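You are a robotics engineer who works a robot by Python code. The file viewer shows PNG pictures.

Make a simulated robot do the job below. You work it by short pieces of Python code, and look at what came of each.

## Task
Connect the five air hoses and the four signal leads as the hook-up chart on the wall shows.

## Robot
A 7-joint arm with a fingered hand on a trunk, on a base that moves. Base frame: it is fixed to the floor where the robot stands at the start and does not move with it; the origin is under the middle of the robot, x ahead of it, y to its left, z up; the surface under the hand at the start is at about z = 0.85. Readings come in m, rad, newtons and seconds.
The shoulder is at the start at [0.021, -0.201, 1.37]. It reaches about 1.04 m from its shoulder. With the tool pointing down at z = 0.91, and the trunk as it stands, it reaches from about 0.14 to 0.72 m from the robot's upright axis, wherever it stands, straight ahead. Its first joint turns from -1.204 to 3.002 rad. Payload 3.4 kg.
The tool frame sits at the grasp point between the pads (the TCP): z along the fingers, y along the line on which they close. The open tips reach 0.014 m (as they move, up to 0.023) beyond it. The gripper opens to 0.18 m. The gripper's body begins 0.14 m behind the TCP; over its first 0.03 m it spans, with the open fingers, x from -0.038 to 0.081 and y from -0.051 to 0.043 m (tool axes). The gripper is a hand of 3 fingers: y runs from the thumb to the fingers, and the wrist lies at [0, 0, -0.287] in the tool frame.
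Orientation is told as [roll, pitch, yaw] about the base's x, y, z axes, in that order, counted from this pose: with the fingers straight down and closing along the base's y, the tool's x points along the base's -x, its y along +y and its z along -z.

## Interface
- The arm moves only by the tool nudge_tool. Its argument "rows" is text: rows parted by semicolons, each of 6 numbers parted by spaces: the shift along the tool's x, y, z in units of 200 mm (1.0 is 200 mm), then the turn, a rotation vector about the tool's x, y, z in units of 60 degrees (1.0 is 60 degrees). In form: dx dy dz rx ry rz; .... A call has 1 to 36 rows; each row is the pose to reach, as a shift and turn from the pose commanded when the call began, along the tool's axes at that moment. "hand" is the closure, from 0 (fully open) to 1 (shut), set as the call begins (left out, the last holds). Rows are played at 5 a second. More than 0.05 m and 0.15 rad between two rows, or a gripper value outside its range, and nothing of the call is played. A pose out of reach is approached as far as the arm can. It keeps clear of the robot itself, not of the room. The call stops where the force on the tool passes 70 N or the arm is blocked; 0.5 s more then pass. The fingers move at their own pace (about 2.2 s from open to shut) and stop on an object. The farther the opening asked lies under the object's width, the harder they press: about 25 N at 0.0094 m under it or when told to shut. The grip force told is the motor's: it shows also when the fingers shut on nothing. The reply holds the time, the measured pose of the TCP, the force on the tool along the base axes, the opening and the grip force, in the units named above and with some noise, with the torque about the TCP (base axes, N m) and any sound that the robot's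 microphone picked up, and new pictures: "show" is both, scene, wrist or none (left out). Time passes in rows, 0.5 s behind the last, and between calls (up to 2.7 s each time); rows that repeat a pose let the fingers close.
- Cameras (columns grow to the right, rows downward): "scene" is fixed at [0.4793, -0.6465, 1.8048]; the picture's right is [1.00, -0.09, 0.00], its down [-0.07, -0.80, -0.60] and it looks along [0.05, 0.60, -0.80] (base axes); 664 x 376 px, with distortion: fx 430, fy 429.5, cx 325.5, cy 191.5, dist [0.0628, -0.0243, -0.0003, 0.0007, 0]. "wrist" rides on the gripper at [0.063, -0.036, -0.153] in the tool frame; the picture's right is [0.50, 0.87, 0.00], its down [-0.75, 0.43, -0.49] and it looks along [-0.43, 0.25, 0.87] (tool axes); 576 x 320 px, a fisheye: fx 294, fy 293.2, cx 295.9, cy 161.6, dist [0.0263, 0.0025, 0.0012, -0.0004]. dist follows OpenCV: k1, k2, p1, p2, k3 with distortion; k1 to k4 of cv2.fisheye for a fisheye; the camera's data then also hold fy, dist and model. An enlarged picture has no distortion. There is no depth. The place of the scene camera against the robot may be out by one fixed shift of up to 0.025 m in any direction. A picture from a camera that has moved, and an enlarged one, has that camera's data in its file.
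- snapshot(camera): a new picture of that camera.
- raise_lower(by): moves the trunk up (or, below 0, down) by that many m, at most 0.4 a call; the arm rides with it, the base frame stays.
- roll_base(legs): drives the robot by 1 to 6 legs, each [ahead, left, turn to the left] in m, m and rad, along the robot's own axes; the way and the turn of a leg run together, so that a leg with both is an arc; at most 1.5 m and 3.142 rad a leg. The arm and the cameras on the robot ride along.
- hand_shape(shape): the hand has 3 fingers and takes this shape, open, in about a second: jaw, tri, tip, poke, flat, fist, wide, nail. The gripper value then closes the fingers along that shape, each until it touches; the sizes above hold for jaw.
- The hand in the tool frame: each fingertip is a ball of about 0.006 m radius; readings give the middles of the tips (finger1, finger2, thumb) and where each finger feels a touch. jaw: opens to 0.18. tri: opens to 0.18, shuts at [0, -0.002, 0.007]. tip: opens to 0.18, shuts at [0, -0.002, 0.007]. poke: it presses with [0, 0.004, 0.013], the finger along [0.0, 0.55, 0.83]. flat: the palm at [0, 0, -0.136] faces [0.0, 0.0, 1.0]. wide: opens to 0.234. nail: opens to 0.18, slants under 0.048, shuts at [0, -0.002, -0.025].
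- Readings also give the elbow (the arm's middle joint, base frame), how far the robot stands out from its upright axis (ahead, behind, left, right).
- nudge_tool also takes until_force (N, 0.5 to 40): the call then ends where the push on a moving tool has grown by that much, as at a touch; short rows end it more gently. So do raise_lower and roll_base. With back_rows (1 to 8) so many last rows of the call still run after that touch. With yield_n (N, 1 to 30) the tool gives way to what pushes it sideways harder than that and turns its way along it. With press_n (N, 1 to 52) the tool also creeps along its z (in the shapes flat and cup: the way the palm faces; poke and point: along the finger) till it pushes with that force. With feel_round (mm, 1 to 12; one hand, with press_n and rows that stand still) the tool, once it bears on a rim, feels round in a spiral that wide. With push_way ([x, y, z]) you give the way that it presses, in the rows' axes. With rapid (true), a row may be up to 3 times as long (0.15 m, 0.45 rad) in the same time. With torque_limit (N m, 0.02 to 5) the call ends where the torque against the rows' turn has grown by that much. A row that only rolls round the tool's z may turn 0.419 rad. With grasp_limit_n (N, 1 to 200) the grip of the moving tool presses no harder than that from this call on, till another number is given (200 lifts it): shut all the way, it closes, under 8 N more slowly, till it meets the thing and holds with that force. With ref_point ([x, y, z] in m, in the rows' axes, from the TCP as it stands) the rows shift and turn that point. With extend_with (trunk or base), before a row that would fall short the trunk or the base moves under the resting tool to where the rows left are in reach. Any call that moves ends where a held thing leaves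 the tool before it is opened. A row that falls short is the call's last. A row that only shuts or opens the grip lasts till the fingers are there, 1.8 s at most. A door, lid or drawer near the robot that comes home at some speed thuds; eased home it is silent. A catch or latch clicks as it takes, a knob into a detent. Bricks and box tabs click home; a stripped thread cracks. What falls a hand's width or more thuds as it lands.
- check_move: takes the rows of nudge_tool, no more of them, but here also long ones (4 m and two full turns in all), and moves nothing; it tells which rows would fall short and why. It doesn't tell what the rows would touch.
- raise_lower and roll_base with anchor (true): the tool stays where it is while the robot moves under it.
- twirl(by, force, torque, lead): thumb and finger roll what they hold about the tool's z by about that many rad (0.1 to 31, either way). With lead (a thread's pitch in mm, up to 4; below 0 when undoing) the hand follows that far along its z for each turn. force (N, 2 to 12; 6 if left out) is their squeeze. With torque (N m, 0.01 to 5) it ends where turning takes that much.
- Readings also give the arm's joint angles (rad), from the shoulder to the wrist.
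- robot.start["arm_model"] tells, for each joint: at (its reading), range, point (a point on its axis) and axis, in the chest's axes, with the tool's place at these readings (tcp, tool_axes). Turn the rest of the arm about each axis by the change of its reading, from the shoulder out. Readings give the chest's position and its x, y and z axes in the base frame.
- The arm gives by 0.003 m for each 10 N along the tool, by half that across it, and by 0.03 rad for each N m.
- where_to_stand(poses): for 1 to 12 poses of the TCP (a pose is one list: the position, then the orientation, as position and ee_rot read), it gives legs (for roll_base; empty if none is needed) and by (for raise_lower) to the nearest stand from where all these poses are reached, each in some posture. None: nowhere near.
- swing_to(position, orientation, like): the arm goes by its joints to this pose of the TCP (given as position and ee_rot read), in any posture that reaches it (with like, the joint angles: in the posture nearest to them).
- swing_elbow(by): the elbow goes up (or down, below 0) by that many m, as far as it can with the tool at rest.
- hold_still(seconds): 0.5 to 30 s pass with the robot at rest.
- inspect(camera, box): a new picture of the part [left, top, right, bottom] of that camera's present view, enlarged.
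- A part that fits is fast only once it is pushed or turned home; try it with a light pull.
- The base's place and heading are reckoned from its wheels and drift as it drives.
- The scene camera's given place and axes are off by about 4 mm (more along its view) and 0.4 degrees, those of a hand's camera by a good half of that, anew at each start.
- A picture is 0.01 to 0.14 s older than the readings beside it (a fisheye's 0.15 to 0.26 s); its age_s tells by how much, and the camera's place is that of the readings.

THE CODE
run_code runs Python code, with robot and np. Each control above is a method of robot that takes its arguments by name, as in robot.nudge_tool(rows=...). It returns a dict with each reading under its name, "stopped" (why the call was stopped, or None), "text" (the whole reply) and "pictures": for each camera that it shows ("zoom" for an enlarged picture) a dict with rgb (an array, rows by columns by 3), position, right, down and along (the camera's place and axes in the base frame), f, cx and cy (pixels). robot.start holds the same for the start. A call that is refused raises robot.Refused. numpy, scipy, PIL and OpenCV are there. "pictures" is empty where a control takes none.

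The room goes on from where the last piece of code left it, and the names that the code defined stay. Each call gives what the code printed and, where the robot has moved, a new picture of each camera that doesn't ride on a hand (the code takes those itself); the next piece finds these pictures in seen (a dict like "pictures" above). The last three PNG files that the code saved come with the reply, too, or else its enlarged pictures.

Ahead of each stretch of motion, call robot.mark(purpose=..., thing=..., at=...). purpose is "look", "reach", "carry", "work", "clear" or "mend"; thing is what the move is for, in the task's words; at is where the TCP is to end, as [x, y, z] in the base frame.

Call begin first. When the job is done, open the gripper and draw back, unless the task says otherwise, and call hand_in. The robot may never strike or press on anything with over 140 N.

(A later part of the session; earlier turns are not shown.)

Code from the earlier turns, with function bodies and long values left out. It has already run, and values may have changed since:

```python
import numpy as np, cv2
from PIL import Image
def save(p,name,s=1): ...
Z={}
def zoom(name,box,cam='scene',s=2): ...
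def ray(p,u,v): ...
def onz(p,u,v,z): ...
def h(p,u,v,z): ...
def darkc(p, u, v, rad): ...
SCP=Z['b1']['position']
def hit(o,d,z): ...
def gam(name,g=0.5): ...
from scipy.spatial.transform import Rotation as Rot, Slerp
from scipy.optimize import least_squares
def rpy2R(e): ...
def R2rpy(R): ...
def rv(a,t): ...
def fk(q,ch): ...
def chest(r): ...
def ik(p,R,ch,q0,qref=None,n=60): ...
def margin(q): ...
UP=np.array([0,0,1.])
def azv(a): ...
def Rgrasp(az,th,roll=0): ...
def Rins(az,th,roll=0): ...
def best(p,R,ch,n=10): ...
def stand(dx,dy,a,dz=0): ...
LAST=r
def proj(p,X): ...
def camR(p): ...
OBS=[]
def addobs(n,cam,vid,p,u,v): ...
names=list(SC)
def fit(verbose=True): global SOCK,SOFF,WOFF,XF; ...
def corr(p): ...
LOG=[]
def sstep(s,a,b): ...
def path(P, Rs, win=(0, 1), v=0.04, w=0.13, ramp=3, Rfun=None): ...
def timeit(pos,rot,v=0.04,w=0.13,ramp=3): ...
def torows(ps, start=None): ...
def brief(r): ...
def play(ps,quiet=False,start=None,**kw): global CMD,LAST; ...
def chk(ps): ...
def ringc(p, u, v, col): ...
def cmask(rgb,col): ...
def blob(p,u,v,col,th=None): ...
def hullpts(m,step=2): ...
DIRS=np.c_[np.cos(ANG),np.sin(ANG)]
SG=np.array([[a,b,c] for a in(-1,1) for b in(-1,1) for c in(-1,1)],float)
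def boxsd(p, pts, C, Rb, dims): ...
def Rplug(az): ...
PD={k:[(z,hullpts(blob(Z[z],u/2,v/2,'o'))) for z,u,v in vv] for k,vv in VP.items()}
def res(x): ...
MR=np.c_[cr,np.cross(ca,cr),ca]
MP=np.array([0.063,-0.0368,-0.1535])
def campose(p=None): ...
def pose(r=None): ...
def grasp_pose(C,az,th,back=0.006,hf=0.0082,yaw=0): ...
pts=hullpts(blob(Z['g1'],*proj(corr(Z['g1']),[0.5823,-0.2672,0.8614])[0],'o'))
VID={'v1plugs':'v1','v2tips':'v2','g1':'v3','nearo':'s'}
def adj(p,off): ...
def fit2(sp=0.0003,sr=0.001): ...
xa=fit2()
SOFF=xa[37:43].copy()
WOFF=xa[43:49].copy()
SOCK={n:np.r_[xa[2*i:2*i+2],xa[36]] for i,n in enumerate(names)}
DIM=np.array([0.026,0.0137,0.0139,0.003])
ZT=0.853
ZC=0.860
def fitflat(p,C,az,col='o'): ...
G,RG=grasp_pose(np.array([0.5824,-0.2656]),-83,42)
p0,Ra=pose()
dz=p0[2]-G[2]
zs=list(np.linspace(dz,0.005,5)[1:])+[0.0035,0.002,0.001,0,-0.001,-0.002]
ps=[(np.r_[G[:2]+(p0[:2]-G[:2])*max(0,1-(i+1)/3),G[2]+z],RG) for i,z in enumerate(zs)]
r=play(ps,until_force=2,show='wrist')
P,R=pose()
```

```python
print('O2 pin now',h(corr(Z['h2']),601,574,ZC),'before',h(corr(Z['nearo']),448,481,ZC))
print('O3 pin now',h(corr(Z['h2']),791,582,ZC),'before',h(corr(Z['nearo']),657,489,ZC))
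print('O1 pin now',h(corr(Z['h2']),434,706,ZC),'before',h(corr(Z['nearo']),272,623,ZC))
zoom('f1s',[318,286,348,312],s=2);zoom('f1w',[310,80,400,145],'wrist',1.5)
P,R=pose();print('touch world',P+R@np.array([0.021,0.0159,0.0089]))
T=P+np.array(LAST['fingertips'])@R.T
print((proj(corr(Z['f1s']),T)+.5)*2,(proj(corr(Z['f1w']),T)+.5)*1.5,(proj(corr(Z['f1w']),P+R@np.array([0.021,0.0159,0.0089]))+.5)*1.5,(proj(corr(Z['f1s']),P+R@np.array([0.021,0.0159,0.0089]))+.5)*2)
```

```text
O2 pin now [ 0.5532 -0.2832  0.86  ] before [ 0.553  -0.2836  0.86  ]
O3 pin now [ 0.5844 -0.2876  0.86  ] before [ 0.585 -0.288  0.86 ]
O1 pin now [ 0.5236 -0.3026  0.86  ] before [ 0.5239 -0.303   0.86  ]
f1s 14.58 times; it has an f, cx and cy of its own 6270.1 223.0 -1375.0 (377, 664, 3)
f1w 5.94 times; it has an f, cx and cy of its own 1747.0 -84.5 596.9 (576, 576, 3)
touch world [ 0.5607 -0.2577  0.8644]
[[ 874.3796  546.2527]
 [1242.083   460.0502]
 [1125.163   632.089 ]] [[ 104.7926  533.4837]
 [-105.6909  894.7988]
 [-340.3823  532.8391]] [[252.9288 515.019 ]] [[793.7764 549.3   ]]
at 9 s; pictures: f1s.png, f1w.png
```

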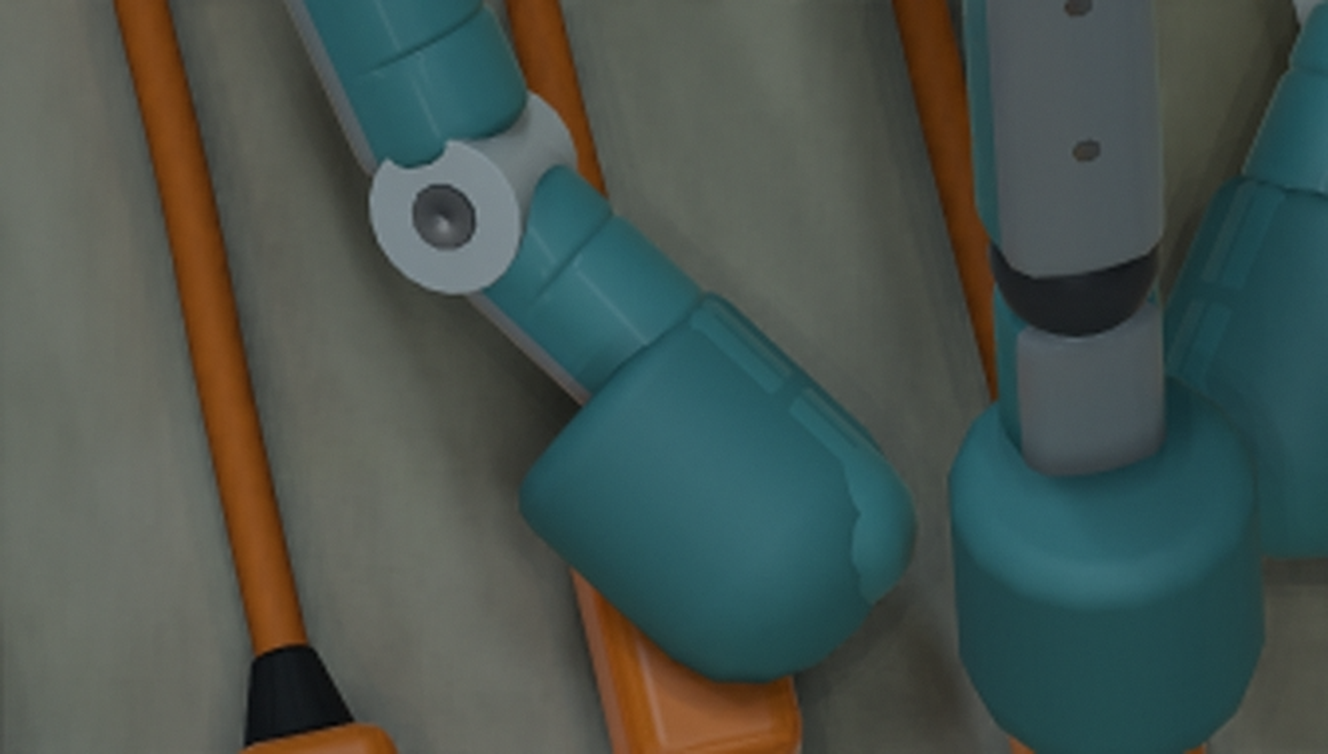

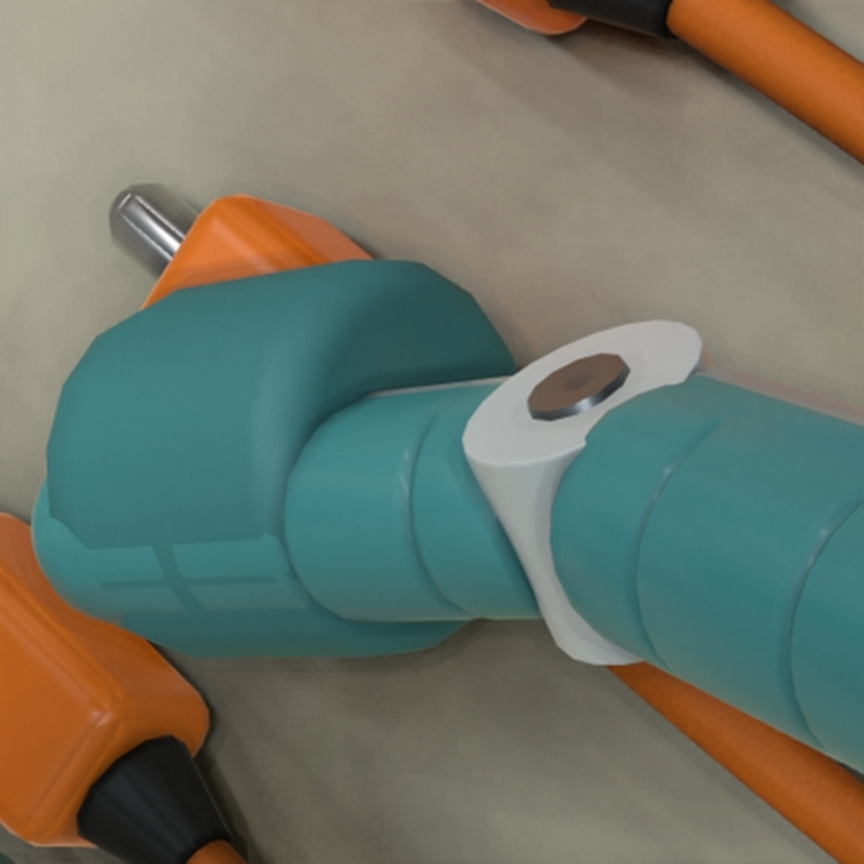

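```python
p0,Ra=pose();pd=azv(-83)
robot.mark(purpose='mend',thing='signal lead plug',at=G.round(4).tolist())
offs=[(0.003,0.0125),(0.008,0.012),(0.011,0.009),(0.011,0.006),(0.011,0.004),(0.011,0.002),(0.011,0.001),(0.011,0),(0.011,-0.001),(0.011,-0.002),(0.011,-0.003)]
ps=[(G-pd*b+UP*z,RG) for b,z in offs]
r=play(ps,until_force=2,show='wrist');P,R=pose();print(P-G,(P+np.array(r['fingertips'])@R.T)[:,2]-ZT)
zoom('g2',[235,85,365,215],'wrist',1.5);zoom('h2',[305,275,375,330]);
```

```text
time: 10.2 | position: [0.5806, -0.2493, 0.8805] | ee_rot: [-0.838, 0.002, 0.127] | force: [0.3, 0.2, 0.7] | torque: [0.0, 0.0, 0.01] | width: 0.0248 | gripper_force: 0.1 | fingertips: [[0.0162, 0.0125, 0.0074], [-0.0147, 0.0094, 0.0069], [0.0005, -0.0174, 0.0083]] | touch: [[0.025, 0.0133, 0.0103], -, -] | joint angles: [0.778, 0.955, -1.41, 1.763, 0.52, -1.88, -0.623] | joints allow a turn about the tool's z of: [4.887, -2.618] | stopped in row 5: the force on the tool changed by as much as was asked; the commanded pose now lies on the row's line, as far along as the tool got
  n 11 err [-0.3478 -2.1414 12.8664] [-0.1761  0.0642  0.2769] stopped stopped in row 5: the force on the tool changed by as much as was asked; the commanded pose now lies on the row's line, as far along as the tool got
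[-0.0017  0.0088  0.0099] [0.0137 0.0163 0.0353]
g2 4.27 times; it has an f, cx and cy of its own 1255.4 269.0 340.8 (576, 576, 3)
h2 6.91 times; it has an f, cx and cy of its own 2972.5 232.0 -576.0 (377, 664, 3)
at 10 s; pictures: scene, g2.png, h2.png
```

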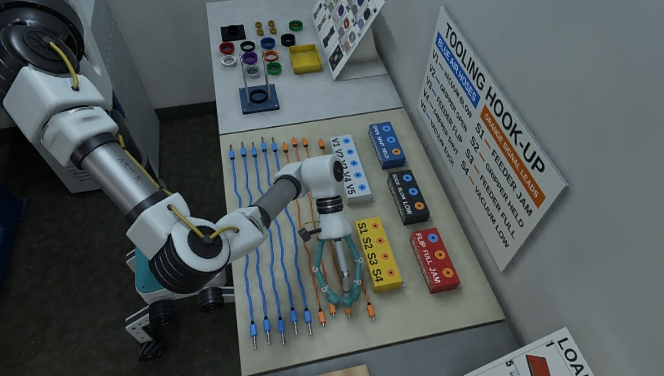

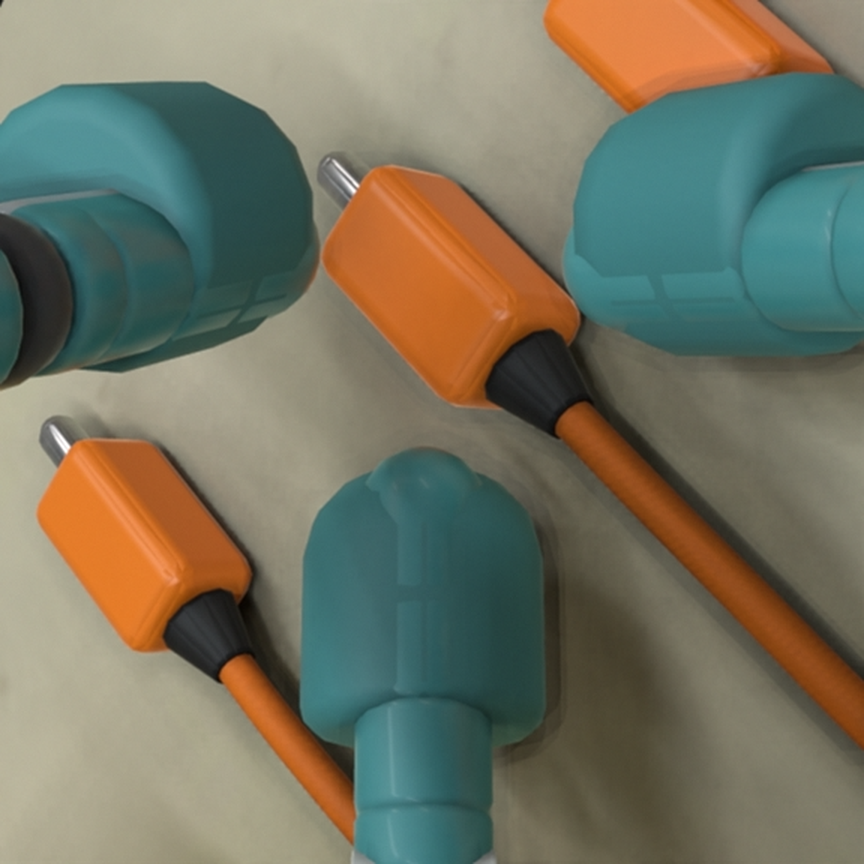

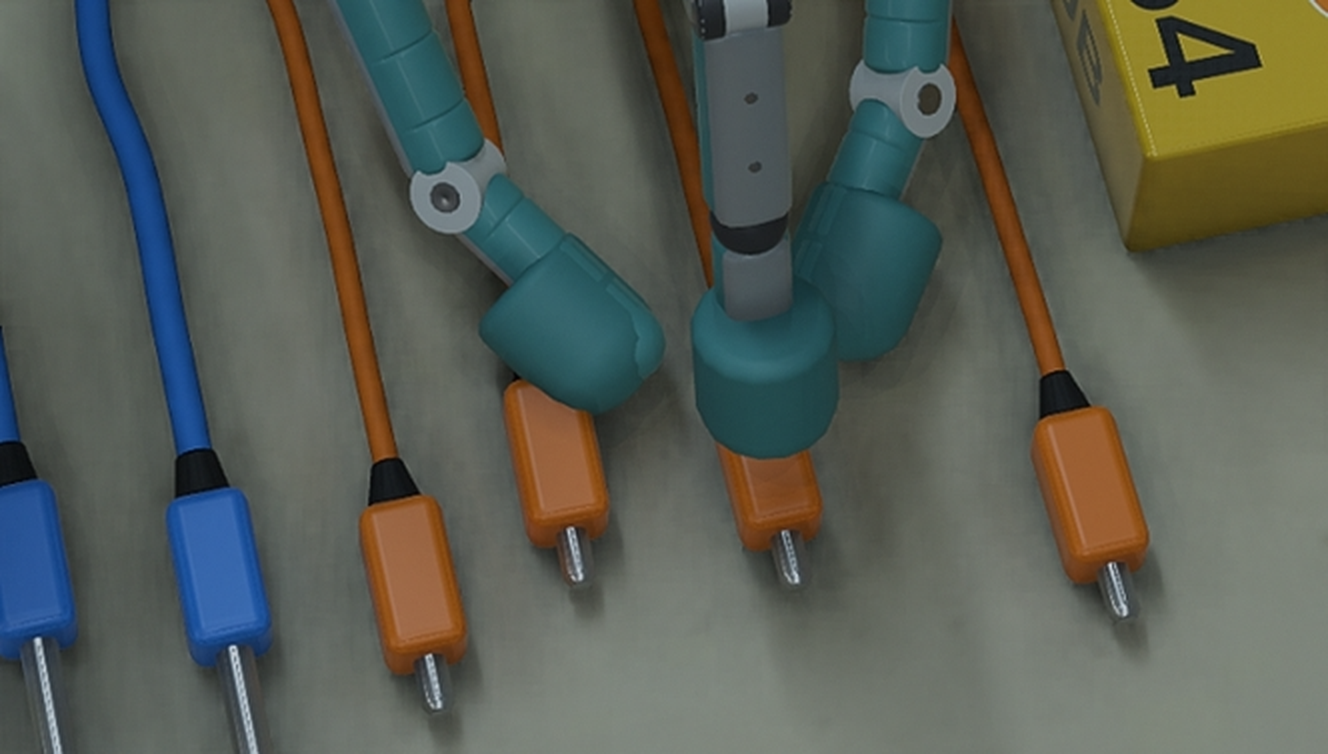

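```python
offs=[(0.013,0.010),(0.016,0.009),(0.016,0.007),(0.016,0.0055),(0.016,0.004),(0.016,0.003),(0.016,0.002),(0.016,0.001),(0.016,0),(0.016,-0.001),(0.016,-0.002),(0.016,-0.003)]
lat=np.cross(UP,pd)
ps=[(G-pd*b+UP*z+lat*0.001,RG) for b,z in offs]
r=play(ps,until_force=2,show='wrist');P,R=pose();print(P-G,(P+np.array(r['fingertips'])@R.T)[:,2]-ZT);print(r.get('touch'))
zoom('g2',[235,85,365,215],'wrist',1.5);zoom('h2',[305,275,375,330]);
```

```text
time: 13.0 | position: [0.5807, -0.2399, 0.8701] | ee_rot: [-0.838, 0.0, 0.127] | force: [-0.8, 0.4, 0.7] | torque: [-0.01, 0.02, -0.03] | width: 0.0238 | gripper_force: 0.0 | fingertips: [[0.0154, 0.0096, 0.007], [-0.0147, 0.0094, 0.0069], [0.0005, -0.0174, 0.0083]] | touch: [[0.0139, 0.0123, 0.0152], -, -] | joint angles: [0.768, 0.927, -1.415, 1.735, 0.51, -1.873, -0.611] | joints allow a turn about the tool's z of: [4.712, -2.618]
  n 12 err [-0.7023  1.423   0.5897] [-0.0731  0.0102  0.2109] stopped None
[-0.0017  0.0174 -0.0024] [0.0038 0.004  0.023 ]
[[0.0139, 0.0123, 0.0152], None, None]
g2 4.27 times; it has an f, cx and cy of its own 1255.4 269.0 340.8 (576, 576, 3)
h2 6.91 times; it has an f, cx and cy of its own 2972.5 232.0 -576.0 (377, 664, 3)
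at 13 s; pictures: scene, g2.png, h2.png
```

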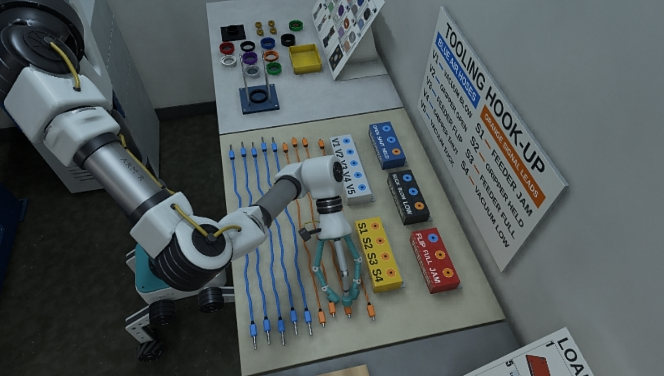

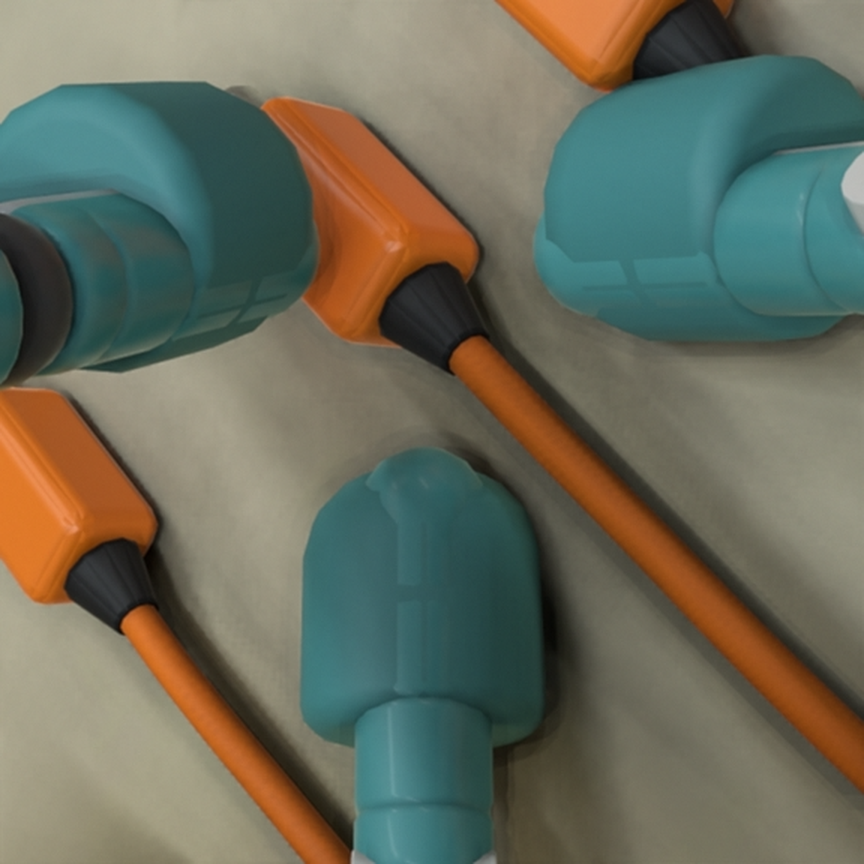

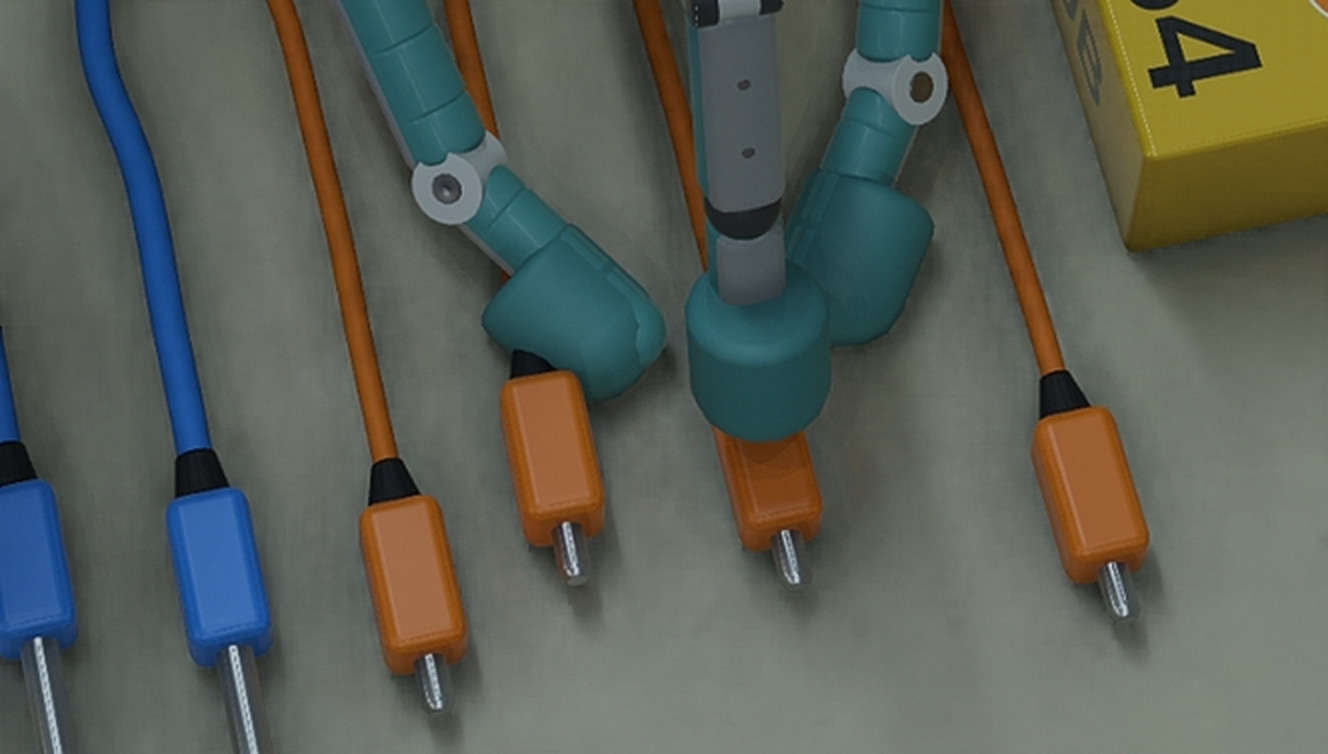

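```python
ZT=0.851;ZC=0.858
C,az,e=fitflat(Z['g2'],[0.584,-0.2664],-83);print(C,az,e)
print('scene',fitflat(Z['nearo'],[0.583,-0.2664],-83))
G,RG=grasp_pose(np.array(C),-83,42,hf=0.0085)
p0,Ra=pose();print(G-p0)
ps=[(p0+(G-p0)*f+UP*0.0005*(f<1),RG) for f in (0.15,0.4,0.65,0.85,0.96,1)]
robot.mark(purpose='reach',thing='signal lead plug',at=G.round(4).tolist())
r=play(ps,show='wrist');P,R=pose();print(P-G,(P+np.array(r['fingertips'])@R.T)[:,2]-ZT)
zoom('g2',[235,85,365,215],'wrist',1.5);zoom('h2',[305,275,375,330]);
```

```text
Traceback (most recent call last):
  File "code26", line 3, in <module>
    C,az,e=fitflat(Z['g2'],[0.584,-0.2664],-83);print(C,az,e)
           ~~~~~~~^^^^^^^^^^^^^^^^^^^^^^^^^^^^^
  File "code21", line 6, in fitflat
    q=corr(p);m=blob(p,*proj(q,np.r_[C[:2],ZC+0.005])[0],col);pts=hullpts(m)
                                                                  ~~~~~~~^^^
  File "code17", line 22, in hullpts
    c=max(cv2.findContours(m,cv2.RETR_EXTERNAL,cv2.CHAIN_APPROX_NONE)[0],key=len);hl=cv2.convexHull(c)
ValueError: max() iterable argument is empty
at 13 s; pictures: none, as the robot has not moved
```

```python
def colmask(p,col):
    c=cmask(p['rgb'],col);hsv=cv2.cvtColor(cv2.GaussianBlur(p['rgb'],(0,0),0.7),cv2.COLOR_RGB2HSV)
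    if col=='o': m=(c>0.24)&(hsv[...,0]<20)&(hsv[...,2]>45)
    else: m=(c>0.17)&(hsv[...,0]>99)&(hsv[...,0]<120)&(hsv[...,2]>60)
    teal=(hsv[...,0]>70)&(hsv[...,0]<=97)&(hsv[...,1]>60)
    return cv2.morphologyEx(m.astype(np.uint8),cv2.MORPH_OPEN,np.ones((3,3),np.uint8)),cv2.morphologyEx(teal.astype(np.uint8),cv2.MORPH_OPEN,np.ones((4,4),np.uint8))
def silh(q,C,Rb,grow=0):
    X=C+(SG*(DIM[:3]/2+grow))@Rb.T;m=np.zeros(q['rgb'].shape[:2],np.uint8)
    cv2.fillConvexPoly(m,cv2.convexHull(np.round(proj(q,X)).astype(np.int32)),1);return m
def edgepts(q,C,Rb,col,grow=0.004):
    m,teal=colmask(q,col);m=m*silh(q,C,Rb,grow);n,lab=cv2.connectedComponents(m,connectivity=4);sm=silh(q,C,Rb)>0
    keep=[k for k in range(1,n) if (sm&(lab==k)).sum()>max(30,0.45*(lab==k).sum())]
    mm=np.isin(lab,keep).astype(np.uint8)
    cs=cv2.findContours(mm,cv2.RETR_EXTERNAL,cv2.CHAIN_APPROX_NONE)[0];c=np.vstack(cs);hl=cv2.convexHull(c)
    td=cv2.dilate(teal,np.ones((9,9),np.uint8));H_,W_=mm.shape
    return np.array([a for a in c[::2,0] if not td[a[1],a[0]] and 1<a[0]<W_-2 and 1<a[1]<H_-2 and cv2.pointPolygonTest(hl,(float(a[0]),float(a[1])),True)<1.2],float)
def fitflat(p,C,az,col='o',zc=None):
    q=corr(p);zc=zc or ZC;y=np.array([C[0],C[1],az/1000])
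    for it in range(2):
        pts=edgepts(q,np.r_[y[:2],zc],Rplug(y[2]*1000),col)
        t=least_squares(lambda y:boxsd(q,pts,np.r_[y[:2],zc],Rplug(y[2]*1000),DIM),y,x_scale=0.001,loss='soft_l1');y=t.x
    return t.x[:2],t.x[2]*1000,np.std(t.fun)
for zc in (0.858,0.860): print(zc,fitflat(Z['g2'],[0.584,-0.2664],-83,zc=zc),fitflat(Z['g1'],[0.584,-0.2664],-83,zc=zc),fitflat(Z['nearo'],[0.583,-0.2664],-83,zc=zc))
```

```text
0.858 (array([ 0.5816, -0.2666]), np.float64(-83.25103954701987), np.float64(0.6124450680252721)) (array([ 0.5832, -0.2664]), np.float64(-83.10523395800645), np.float64(0.5200505498647504)) (array([ 0.5832, -0.2658]), np.float64(-83.78111762625582), np.float64(0.6555409010582126))
0.86 (array([ 0.5806, -0.2653]), np.float64(-82.38077466493382), np.float64(0.5726249380917267)) (array([ 0.5823, -0.2652]), np.float64(-82.95753208086214), np.float64(0.5645625219960287)) (array([ 0.583 , -0.2665]), np.float64(-83.8268314778459), np.float64(0.6451415078638907))
at 13 s; pictures: none, as the robot has not moved
```

```python
G,RG=grasp_pose(np.array([0.5817,-0.2666]),-83.2,42,hf=0.0086)
p0,Ra=pose();print(G-p0)
ps=[(p0+(G-p0)*f+UP*0.0005*(f<1),RG) for f in (0.15,0.4,0.65,0.85,0.96,1)]
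robot.mark(purpose='reach',thing='signal lead plug',at=G.round(4).tolist())
r=play(ps,show='wrist');P,R=pose();print(P-G,(P+np.array(r['fingertips'])@R.T)[:,2]-ZT)
zoom('g2',[235,85,365,215],'wrist',1.5);zoom('h2',[305,275,375,330]);
```

```text
[ 0.001  -0.0184  0.0008]
time: 14.4 | position: [0.5821, -0.2593, 0.8688] | ee_rot: [-0.828, -0.001, 0.119] | force: [-0.7, -0.8, 0.2] | torque: [0.0, 0.0, -0.01] | width: 0.0238 | gripper_force: 0.2 | fingertips: [[0.0154, 0.0096, 0.007], [-0.0147, 0.0094, 0.0069], [0.0005, -0.0174, 0.0083]] | joint angles: [0.763, 0.96, -1.405, 1.731, 0.517, -1.84, -0.627] | joints allow a turn about the tool's z of: [4.887, -2.618]
  n 6 err [0.3372 0.8995 0.2259] [ 0.5113  0.0413 -0.021 ] stopped None
[0.0003 0.0009 0.0002] [0.0069 0.0071 0.0259]
g2 4.27 times; it has an f, cx and cy of its own 1255.4 269.0 340.8 (576, 576, 3)
h2 6.91 times; it has an f, cx and cy of its own 2972.5 232.0 -576.0 (377, 664, 3)
at 14 s; pictures: scene, g2.png, h2.png
```

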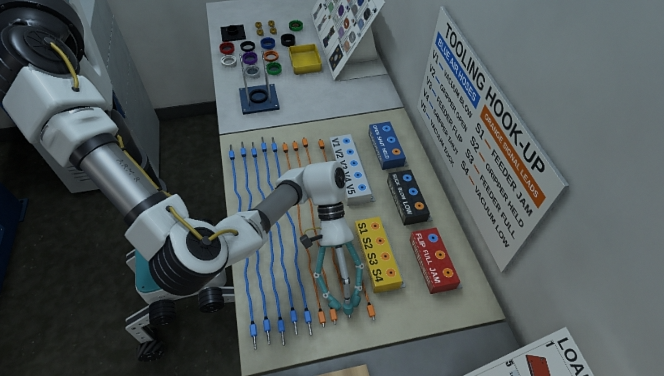

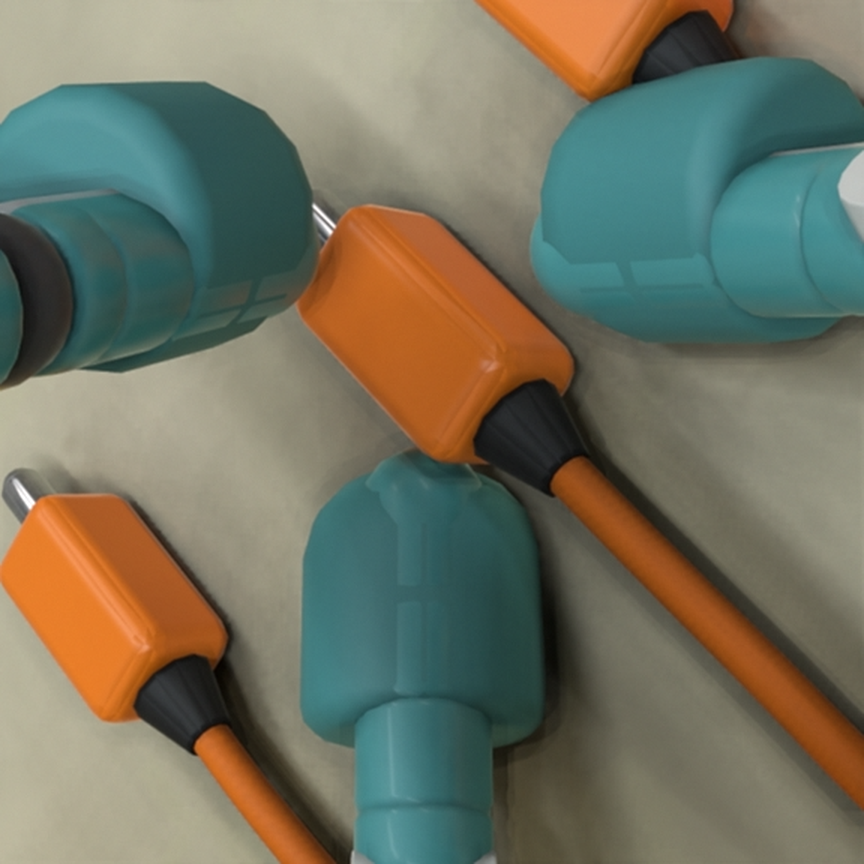

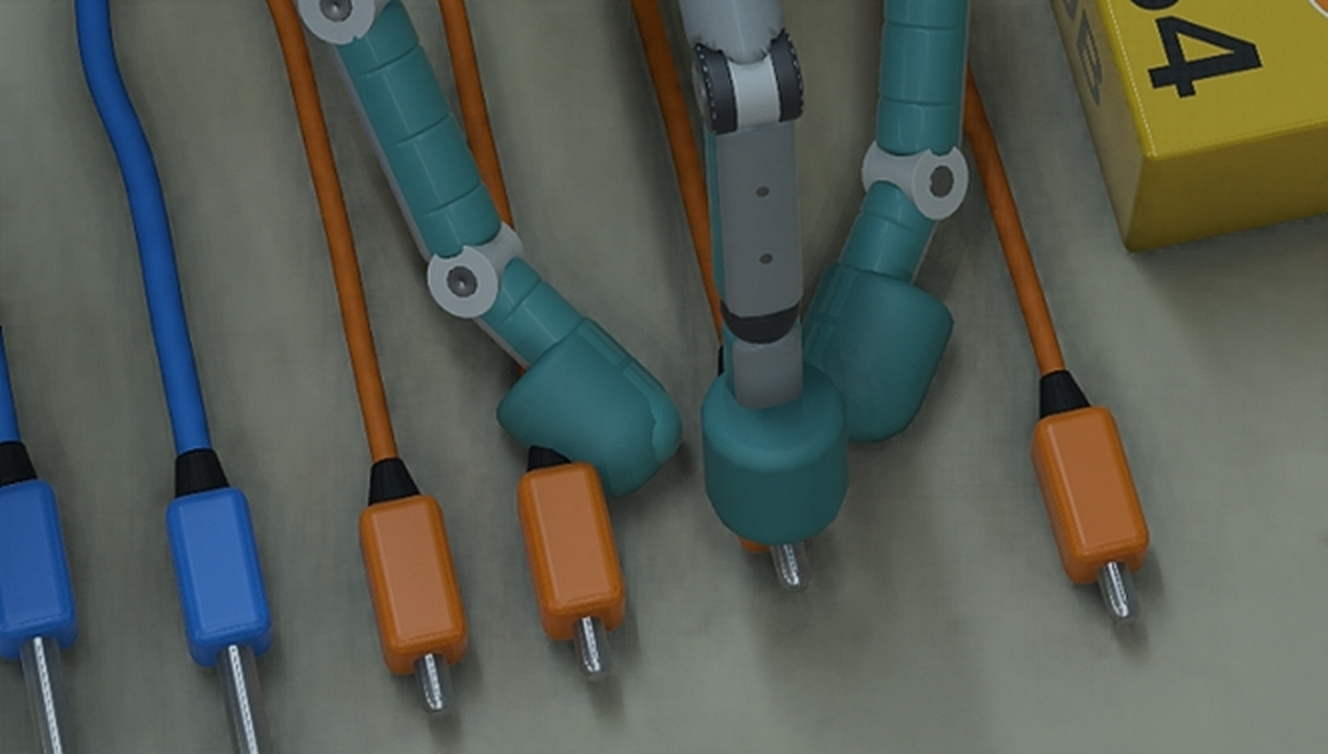

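```python
a=Z['g1']['rgb'];b=Z['g2']['rgb'].copy()
e=cv2.Canny(colmask(Z['g1'],'o')[1]*255,50,100)>0;b[e]=[255,0,0]
Image.fromarray(b).resize((1152,1152),Image.LANCZOS).save('cmp.png')
zoom('f1s',[318,290,348,316],s=2);gam('f1s.png',0.7)
P,R=pose();print('O2',fitflat(Z['h2'],[0.548,-0.279],-83),'O3',fitflat(Z['g2'],[0.582,-0.2666],-83));print(P+np.array(LAST['fingertips'])@R.T)
```

```text
f1s 14.63 times; it has an f, cx and cy of its own 6289.7 222.6 -1437.2 (377, 664, 3)
O2 (array([ 0.5489, -0.2778]), np.float64(-84.54413111431884), np.float64(0.4919290822996521)) O3 (array([ 0.5828, -0.2682]), np.float64(-82.7687885580884), np.float64(0.6430756580157078))
[[ 0.5659 -0.2602  0.8579]
 [ 0.5958 -0.2567  0.8581]
 [ 0.5829 -0.2775  0.8769]]
at 14 s; pictures: cmp.png, f1s.png
```

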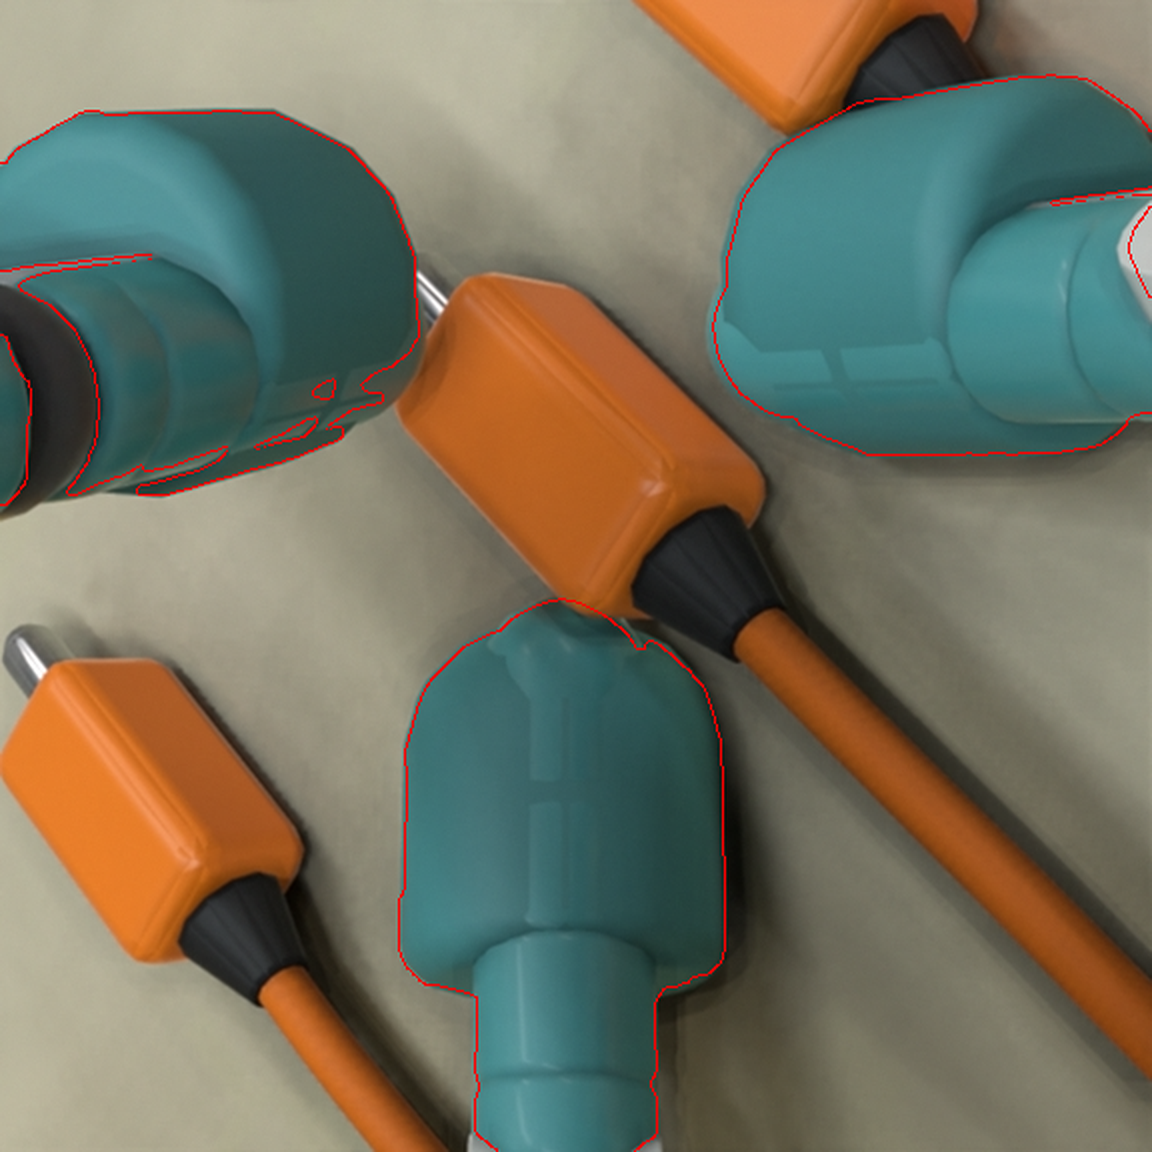

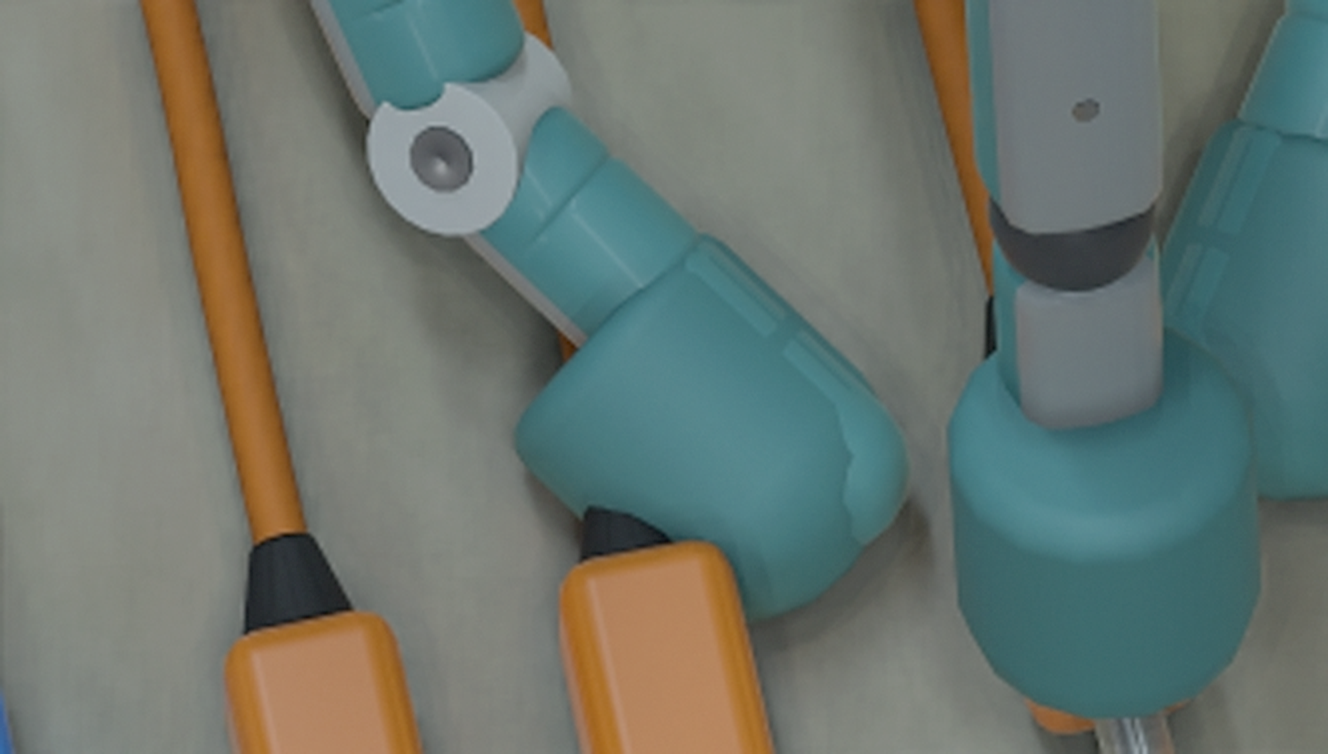

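```python
from scipy.ndimage import map_coordinates
def arc(p,c,rad,a0,a1,n=15):
    # outline points of a teal ball: strongest fall of tealness along rays from c
    f=cv2.GaussianBlur(p['rgb'].astype(np.float32),(0,0),0.8);t=(f[...,1]+f[...,2]-2*f[...,0])/(f.sum(2)+1);out=[]
    for a in np.radians(np.linspace(a0,a1,n)):
        rs=np.linspace(0.75*rad,1.3*rad,120);x=c[0]+rs*np.cos(a);y=c[1]+rs*np.sin(a)
        v=np.array([map_coordinates(f[...,k],[y,x],order=1) for k in range(3)]).T
        g=np.linalg.norm(np.gradient(v,axis=0),axis=1)*(np.gradient(map_coordinates(t,[y,x],order=1))<0);k=g.argmax();out.append([x[k],y[k]])
    return np.array(out)
Z['f1s_b']=Z['f1s'];Z['g5']=Z['g2']
tips5=np.array(LAST['fingertips']);tips0=np.array(robot.start['fingertips'])
BALL=[('f2','v0',tips0[1],arc(Z['f2'],(276,150),38,-135,-45)),
('v2tips','v2',np.array(LOG[0]['fingertips'][1]),arc(Z['v2tips'],(266,331),30,-140,-40)),
('v2tips','v2',np.array(LOG[0]['fingertips'][0]),arc(Z['v2tips'],(354,200),30,120,205)),
('v2tips','v2',np.array(LOG[0]['fingertips'][2]),arc(Z['v2tips'],(178,200),30,-20,50)),
('g1','v3',np.array(LOG[1]['fingertips'][1]),arc(Z['g1'],(283,341),43,-140,-40)),
('g5','v5',tips5[0],arc(Z['g5'],(397,168),43,120,205)),
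('f1s_b','s5',tips5[0],arc(Z['f1s_b'],(416,232),37,-45,55)),
]
tiles=[]
for z,v,t,pts in BALL:
    im=cv2.resize(Z[z]['rgb'],None,fx=3,fy=3,interpolation=cv2.INTER_CUBIC)
    for x,y in pts: cv2.circle(im,(int(3*x+1),int(3*y+1)),2,(255,0,0),-1)
    cx,cy=(pts.mean(0)*3).astype(int);im=cv2.copyMakeBorder(im,150,150,150,150,0);tiles.append(im[cy:cy+300,cx:cx+300])
Image.fromarray(np.vstack([np.hstack(tiles[:4]),np.hstack(tiles[4:]+[tiles[0]*0])])).save('arcs.png')
```

```text
at 14 s; pictures: arcs.png
```

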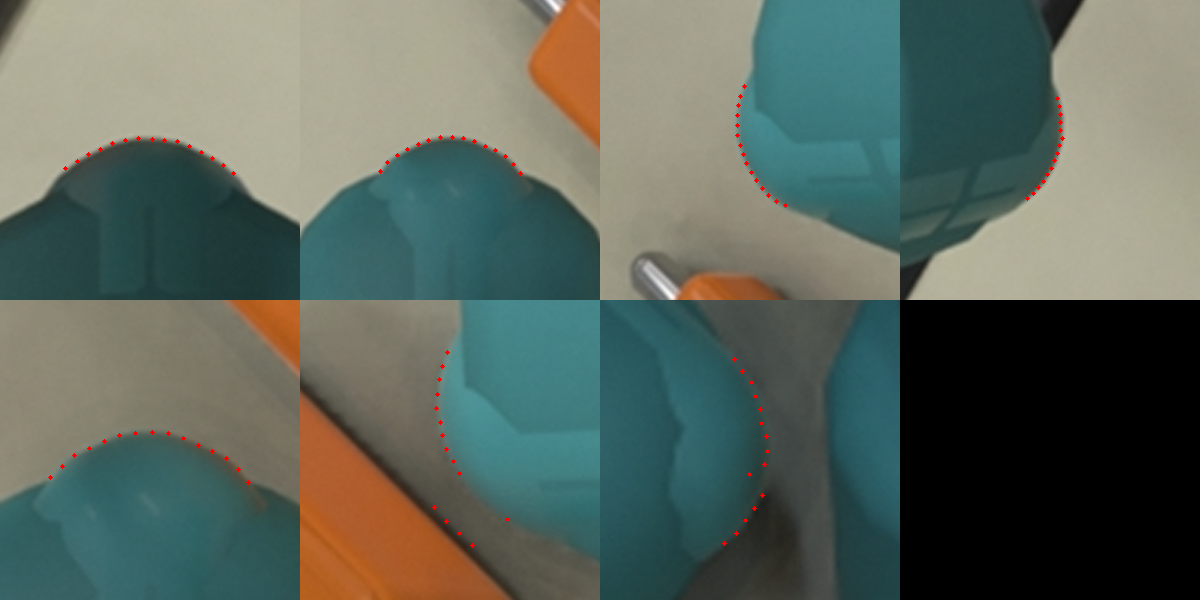

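```python
rel=[]
for r_ in [robot.start]+LOG:
    if 'wrist' in r_['pictures']:
        p=r_['pictures']['wrist'];P,R=pose(r_);rel.append(np.r_[R.T@(p['position']-P),Rot.from_matrix(MR.T@R.T@camR(p)).as_rotvec()])
rel=np.array(rel);print(rel,rel.mean(0),rel.std(0))
PD['O3'].append(('g5',edgepts(corr(Z['g5']),np.r_[0.5828,-0.2682,ZC],Rplug(-83),'o')));VID['g5']='v5'
def fit3(sp=0.0006,sr=0.002):
    vids=['v1','v2','v3','v5'];nb=len(BALL)
    def res(x):
        S={n:np.r_[x[2*i:2*i+2],x[36]] for i,n in enumerate(names)};so,wo=x[37:43],x[43:49];vo={v:x[49+6*i:55+6*i] for i,v in enumerate(vids)};y=x[73:90];rb=x[90];tn=x[91:].reshape(-1,3)
        out=[];Rs=Rot.from_rotvec(so[3:]).as_matrix();Rv={v:Rot.from_rotvec(wo[3:]+vo[v][3:]).as_matrix() for v in vids}
        for n,cam,vid,P,R,d in OBS:
            if cam=='scene': P2=P+so[:3];R2=R@Rs;s=1.0e-4
            else: P2=P+R@(wo[:3]+vo[vid][:3]);R2=R@Rv[vid];s=3e-4
            e=R2.T@(S[n]-P2);e/=np.linalg.norm(e);out+=list((e-d)[:2]/s)
        out+=list(so[:3]/0.015)+list(so[3:]/0.005)+list(wo[:3]/[0.0025,0.0025,0.006])+list(wo[3:]/0.004)
        for v in vids: out+=list(vo[v][:3]/sp)+list(vo[v][3:]/sr)
        for i,k in enumerate(PD):
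            for z,pp in PD[k]: out+=list(boxsd(adj(Z[z],so if VID[z]=='s' else wo+vo[VID[z]]),pp[::4],np.r_[y[5+3*i:7+3*i],y[4]],Rplug(y[7+3*i]*1000),y[:4])/2.0)
        for j,(z,v,t,pts) in enumerate(BALL):
            t=t+tn[min(j,5)];p=Z[z];D=np.c_[(pts-[p['cx'],p['cy']])/p['f'],np.ones(len(pts))];D/=np.linalg.norm(D,axis=1)[:,None]
            if v=='s5':
                P,R=campose(adj(Z['g5'],vo['v5']));q=adj(p,so);c=camR(q).T@(P+R@t-q['position'])
            else: c=Rot.from_rotvec(wo[3:]).as_matrix().T@(MR.T@(t-MP)-wo[:3])
            out+=list((np.linalg.norm(np.cross(D,c),axis=1)-rb)/0.00015)
        out+=list(tn.ravel()/0.0006)+[(rb-0.006)/0.0004]
        return np.array(out)
    x0=np.r_[np.concatenate([SOCK[n][:2] for n in names]),SOCK['V1'][2],SOFF,WOFF,np.zeros(24),xa[67:],0.006,np.zeros(18)]
    s=least_squares(res,x0,x_scale=0.001,loss='soft_l1',max_nfev=30);x=s.x;sd=np.sqrt(np.diag(np.linalg.inv(s.jac.T@s.jac)))
    print('cost',s.cost,'zs',x[36],sd[36],'S2',x[2*names.index('S2'):][:2]);print('scene',x[37:43],sd[37:43]);print('wrist',x[43:49],sd[43:49]);print(x[49:73].reshape(4,6));print(x[73:91],sd[73:78]);print(x[91:].reshape(-1,3));return x
BALL[5]=BALL[5][:3]+(BALL[5][3][5:],)
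xc=fit3()
```

```text
[[ 0.064  -0.0367 -0.1533 -0.0003 -0.0009  0.0022]
 [ 0.0627 -0.0387 -0.154  -0.0012  0.0011 -0.    ]
 [ 0.0625 -0.037  -0.1543 -0.0013 -0.0013  0.0027]
 [ 0.0626 -0.0375 -0.1534 -0.001  -0.0007  0.0019]
 [ 0.0639 -0.0376 -0.1528  0.001  -0.0022 -0.001 ]
 [ 0.0638 -0.037  -0.151   0.0014 -0.0005  0.0003]
 [ 0.0637 -0.0375 -0.1539  0.0012 -0.0002 -0.0001]] [ 0.0633 -0.0374 -0.1533 -0.     -0.0007  0.0008] [0.0006 0.0006 0.001  0.0011 0.0009 0.0013]
cost 106.96689588451565 zs 0.8920931133331945 0.0008538468416097324 S2 [ 0.6838 -0.1169]
scene [ 0.0175  0.0089  0.0122 -0.0024  0.0053  0.0058] [0.0028 0.0025 0.0033 0.0028 0.0028 0.0027]
wrist [-0.001   0.0003  0.0022  0.0004 -0.0012 -0.0026] [0.0005 0.0005 0.0012 0.0022 0.002  0.0028]
[[-0.0004 -0.0006 -0.0002  0.0005 -0.0004  0.0003]
 [ 0.0008  0.0006  0.0006  0.      0.0008  0.0005]
 [-0.0004 -0.0004 -0.0006  0.0008 -0.0009 -0.0006]
 [ 0.0001  0.0005 -0.0002 -0.0016 -0.0001 -0.0003]]
[ 0.026   0.0136  0.014   0.003   0.8583  0.524  -0.2827 -0.0838  0.5529 -0.2633 -0.0836  0.5845 -0.2678 -0.083   0.6376 -0.2787 -0.0836  0.0061] [0.0002 0.0001 0.0003 0.0003 0.0008]
[[-0.0004 -0.0003 -0.0002]
 [ 0.0003  0.0005  0.    ]
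 [-0.0002  0.0002 -0.0001]
 [ 0.0002  0.0003  0.    ]
 [-0.0005 -0.0003 -0.0001]
 [ 0.0009 -0.0009 -0.    ]]
at 14 s; pictures: none, as the robot has not moved
```

```python
SOFF=xc[37:43].copy();WOFF=xc[43:49].copy();SOCK={n:np.r_[xc[2*i:2*i+2],xc[36]] for i,n in enumerate(names)};ZT=0.8513;ZC=0.8583
DIM=np.array([0.026,0.0137,0.0139,0.003])
ER=[np.array([.866,.5,0]),np.array([-.866,.5,0]),np.array([0,-1.,0])]
def bulbpts(t,er,b):
    al,off,fc,R,L,Rf=b;d=np.cos(al)*UP-np.sin(al)*er;n=np.sin(al)*UP+np.cos(al)*er;tt=np.cross(d,n);c=t+off*n
    a=np.radians(np.arange(0,360,7.5));circ=np.cos(a)[:,None]*n+np.sin(a)[:,None]*tt;out=[]
    for ph in np.radians(np.arange(0,91,10)): out.append(c+d*(fc+Rf*np.sin(ph))+circ*(R-Rf+Rf*np.cos(ph)))
    for ph in np.radians([0,30,60,90]): out.append(c+d*(-L+0.002-0.002*np.sin(ph))+circ*(R-0.002+0.002*np.cos(ph)))
    return np.vstack(out)
def toolcam(p):
    q=dict(p);q['position']=MP+MR@WOFF[:3];q['right'],q['down'],q['along']=(MR@Rot.from_rotvec(WOFF[3:]).as_matrix()).T;return q
def hullsd(uv,pts): return (pts@DIRS.T-(uv@DIRS.T).max(0)).max(1)
tg=np.array(LOG[1]['fingertips'])
E=[(0,[(730,240),(745,185),(775,145),(850,105),(950,85),(1040,73),(1085,78),(1125,108),(800,424),(865,453),(1000,453),(1090,445)]),
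(2,[(417,260),(395,190),(352,147),(273,110),(180,110),(88,112),(30,142),(340,436),(250,470),(160,496)]),
(1,[(455,655),(422,692),(405,748),(402,850),(400,945),(425,982),(675,655),(706,690),(722,745),(725,850),(726,958),(695,985)])]
ES=np.array([(520,420),(516,440),(530,468),(580,510),(760,617),(805,597),(845,565),(545,385),(715,238),(770,288),(825,345)])
P5,R5=campose(Z['g5'])
def res(x):
    b=x[:6]*[100,1,1,1,1,1];tn=x[6:].reshape(4,3);out=[]
    for i,pp in E: out+=list(hullsd(proj(toolcam(Z['g1']),bulbpts(tg[i]+tn[i],ER[i],b)),np.array(pp)/2))
    out+=list(hullsd(proj(corr(Z['f1s_b']),P5+bulbpts(tips5[0]+tn[3],ER[0],b)@R5.T),ES/2))
    for j,i,k in ((4,1,1),):
        z,v,t,pts=BALL[j];uv=proj(toolcam(Z[z]),t+tn[k])[0];out+=list(np.linalg.norm(pts-uv,axis=1)-43.0)
    z,v,t,pts=BALL[6];uv=proj(corr(Z[z]),P5+R5@(t+tn[3]))[0];out+=list(np.clip(np.linalg.norm(pts-uv,axis=1)-38.5,-3,3))
    return np.r_[out,tn.ravel()/0.0008]
s=least_squares(res,np.r_[0.007,0.005,-0.005,0.011,0.02,0.01,np.zeros(12)],x_scale=0.001,loss='soft_l1');print(s.x,np.std(s.fun));BULB=s.x[:6]*[100,1,1,1,1,1];print(np.degrees(BULB[0]))
for th in (30,42,55,70,90):
    R=Rgrasp(-90,th);print(th,(bulbpts(np.zeros(3),ER[0],BULB)@R.T)[:,2].min())
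```

```text
[ 0.0064  0.0064 -0.0033  0.0117  0.0196  0.0092 -0.0006 -0.0007 -0.0003 -0.0003 -0.0004 -0.0009 -0.0015  0.0014 -0.0001  0.0003  0.0002 -0.    ] 1.617536131457366
36.90908004409061
30 -0.01537269671151485
42 -0.015041920190469507
55 -0.014422616437284902
70 -0.013456725592202333
90 -0.011880578087297037
at 14 s; pictures: none, as the robot has not moved
```

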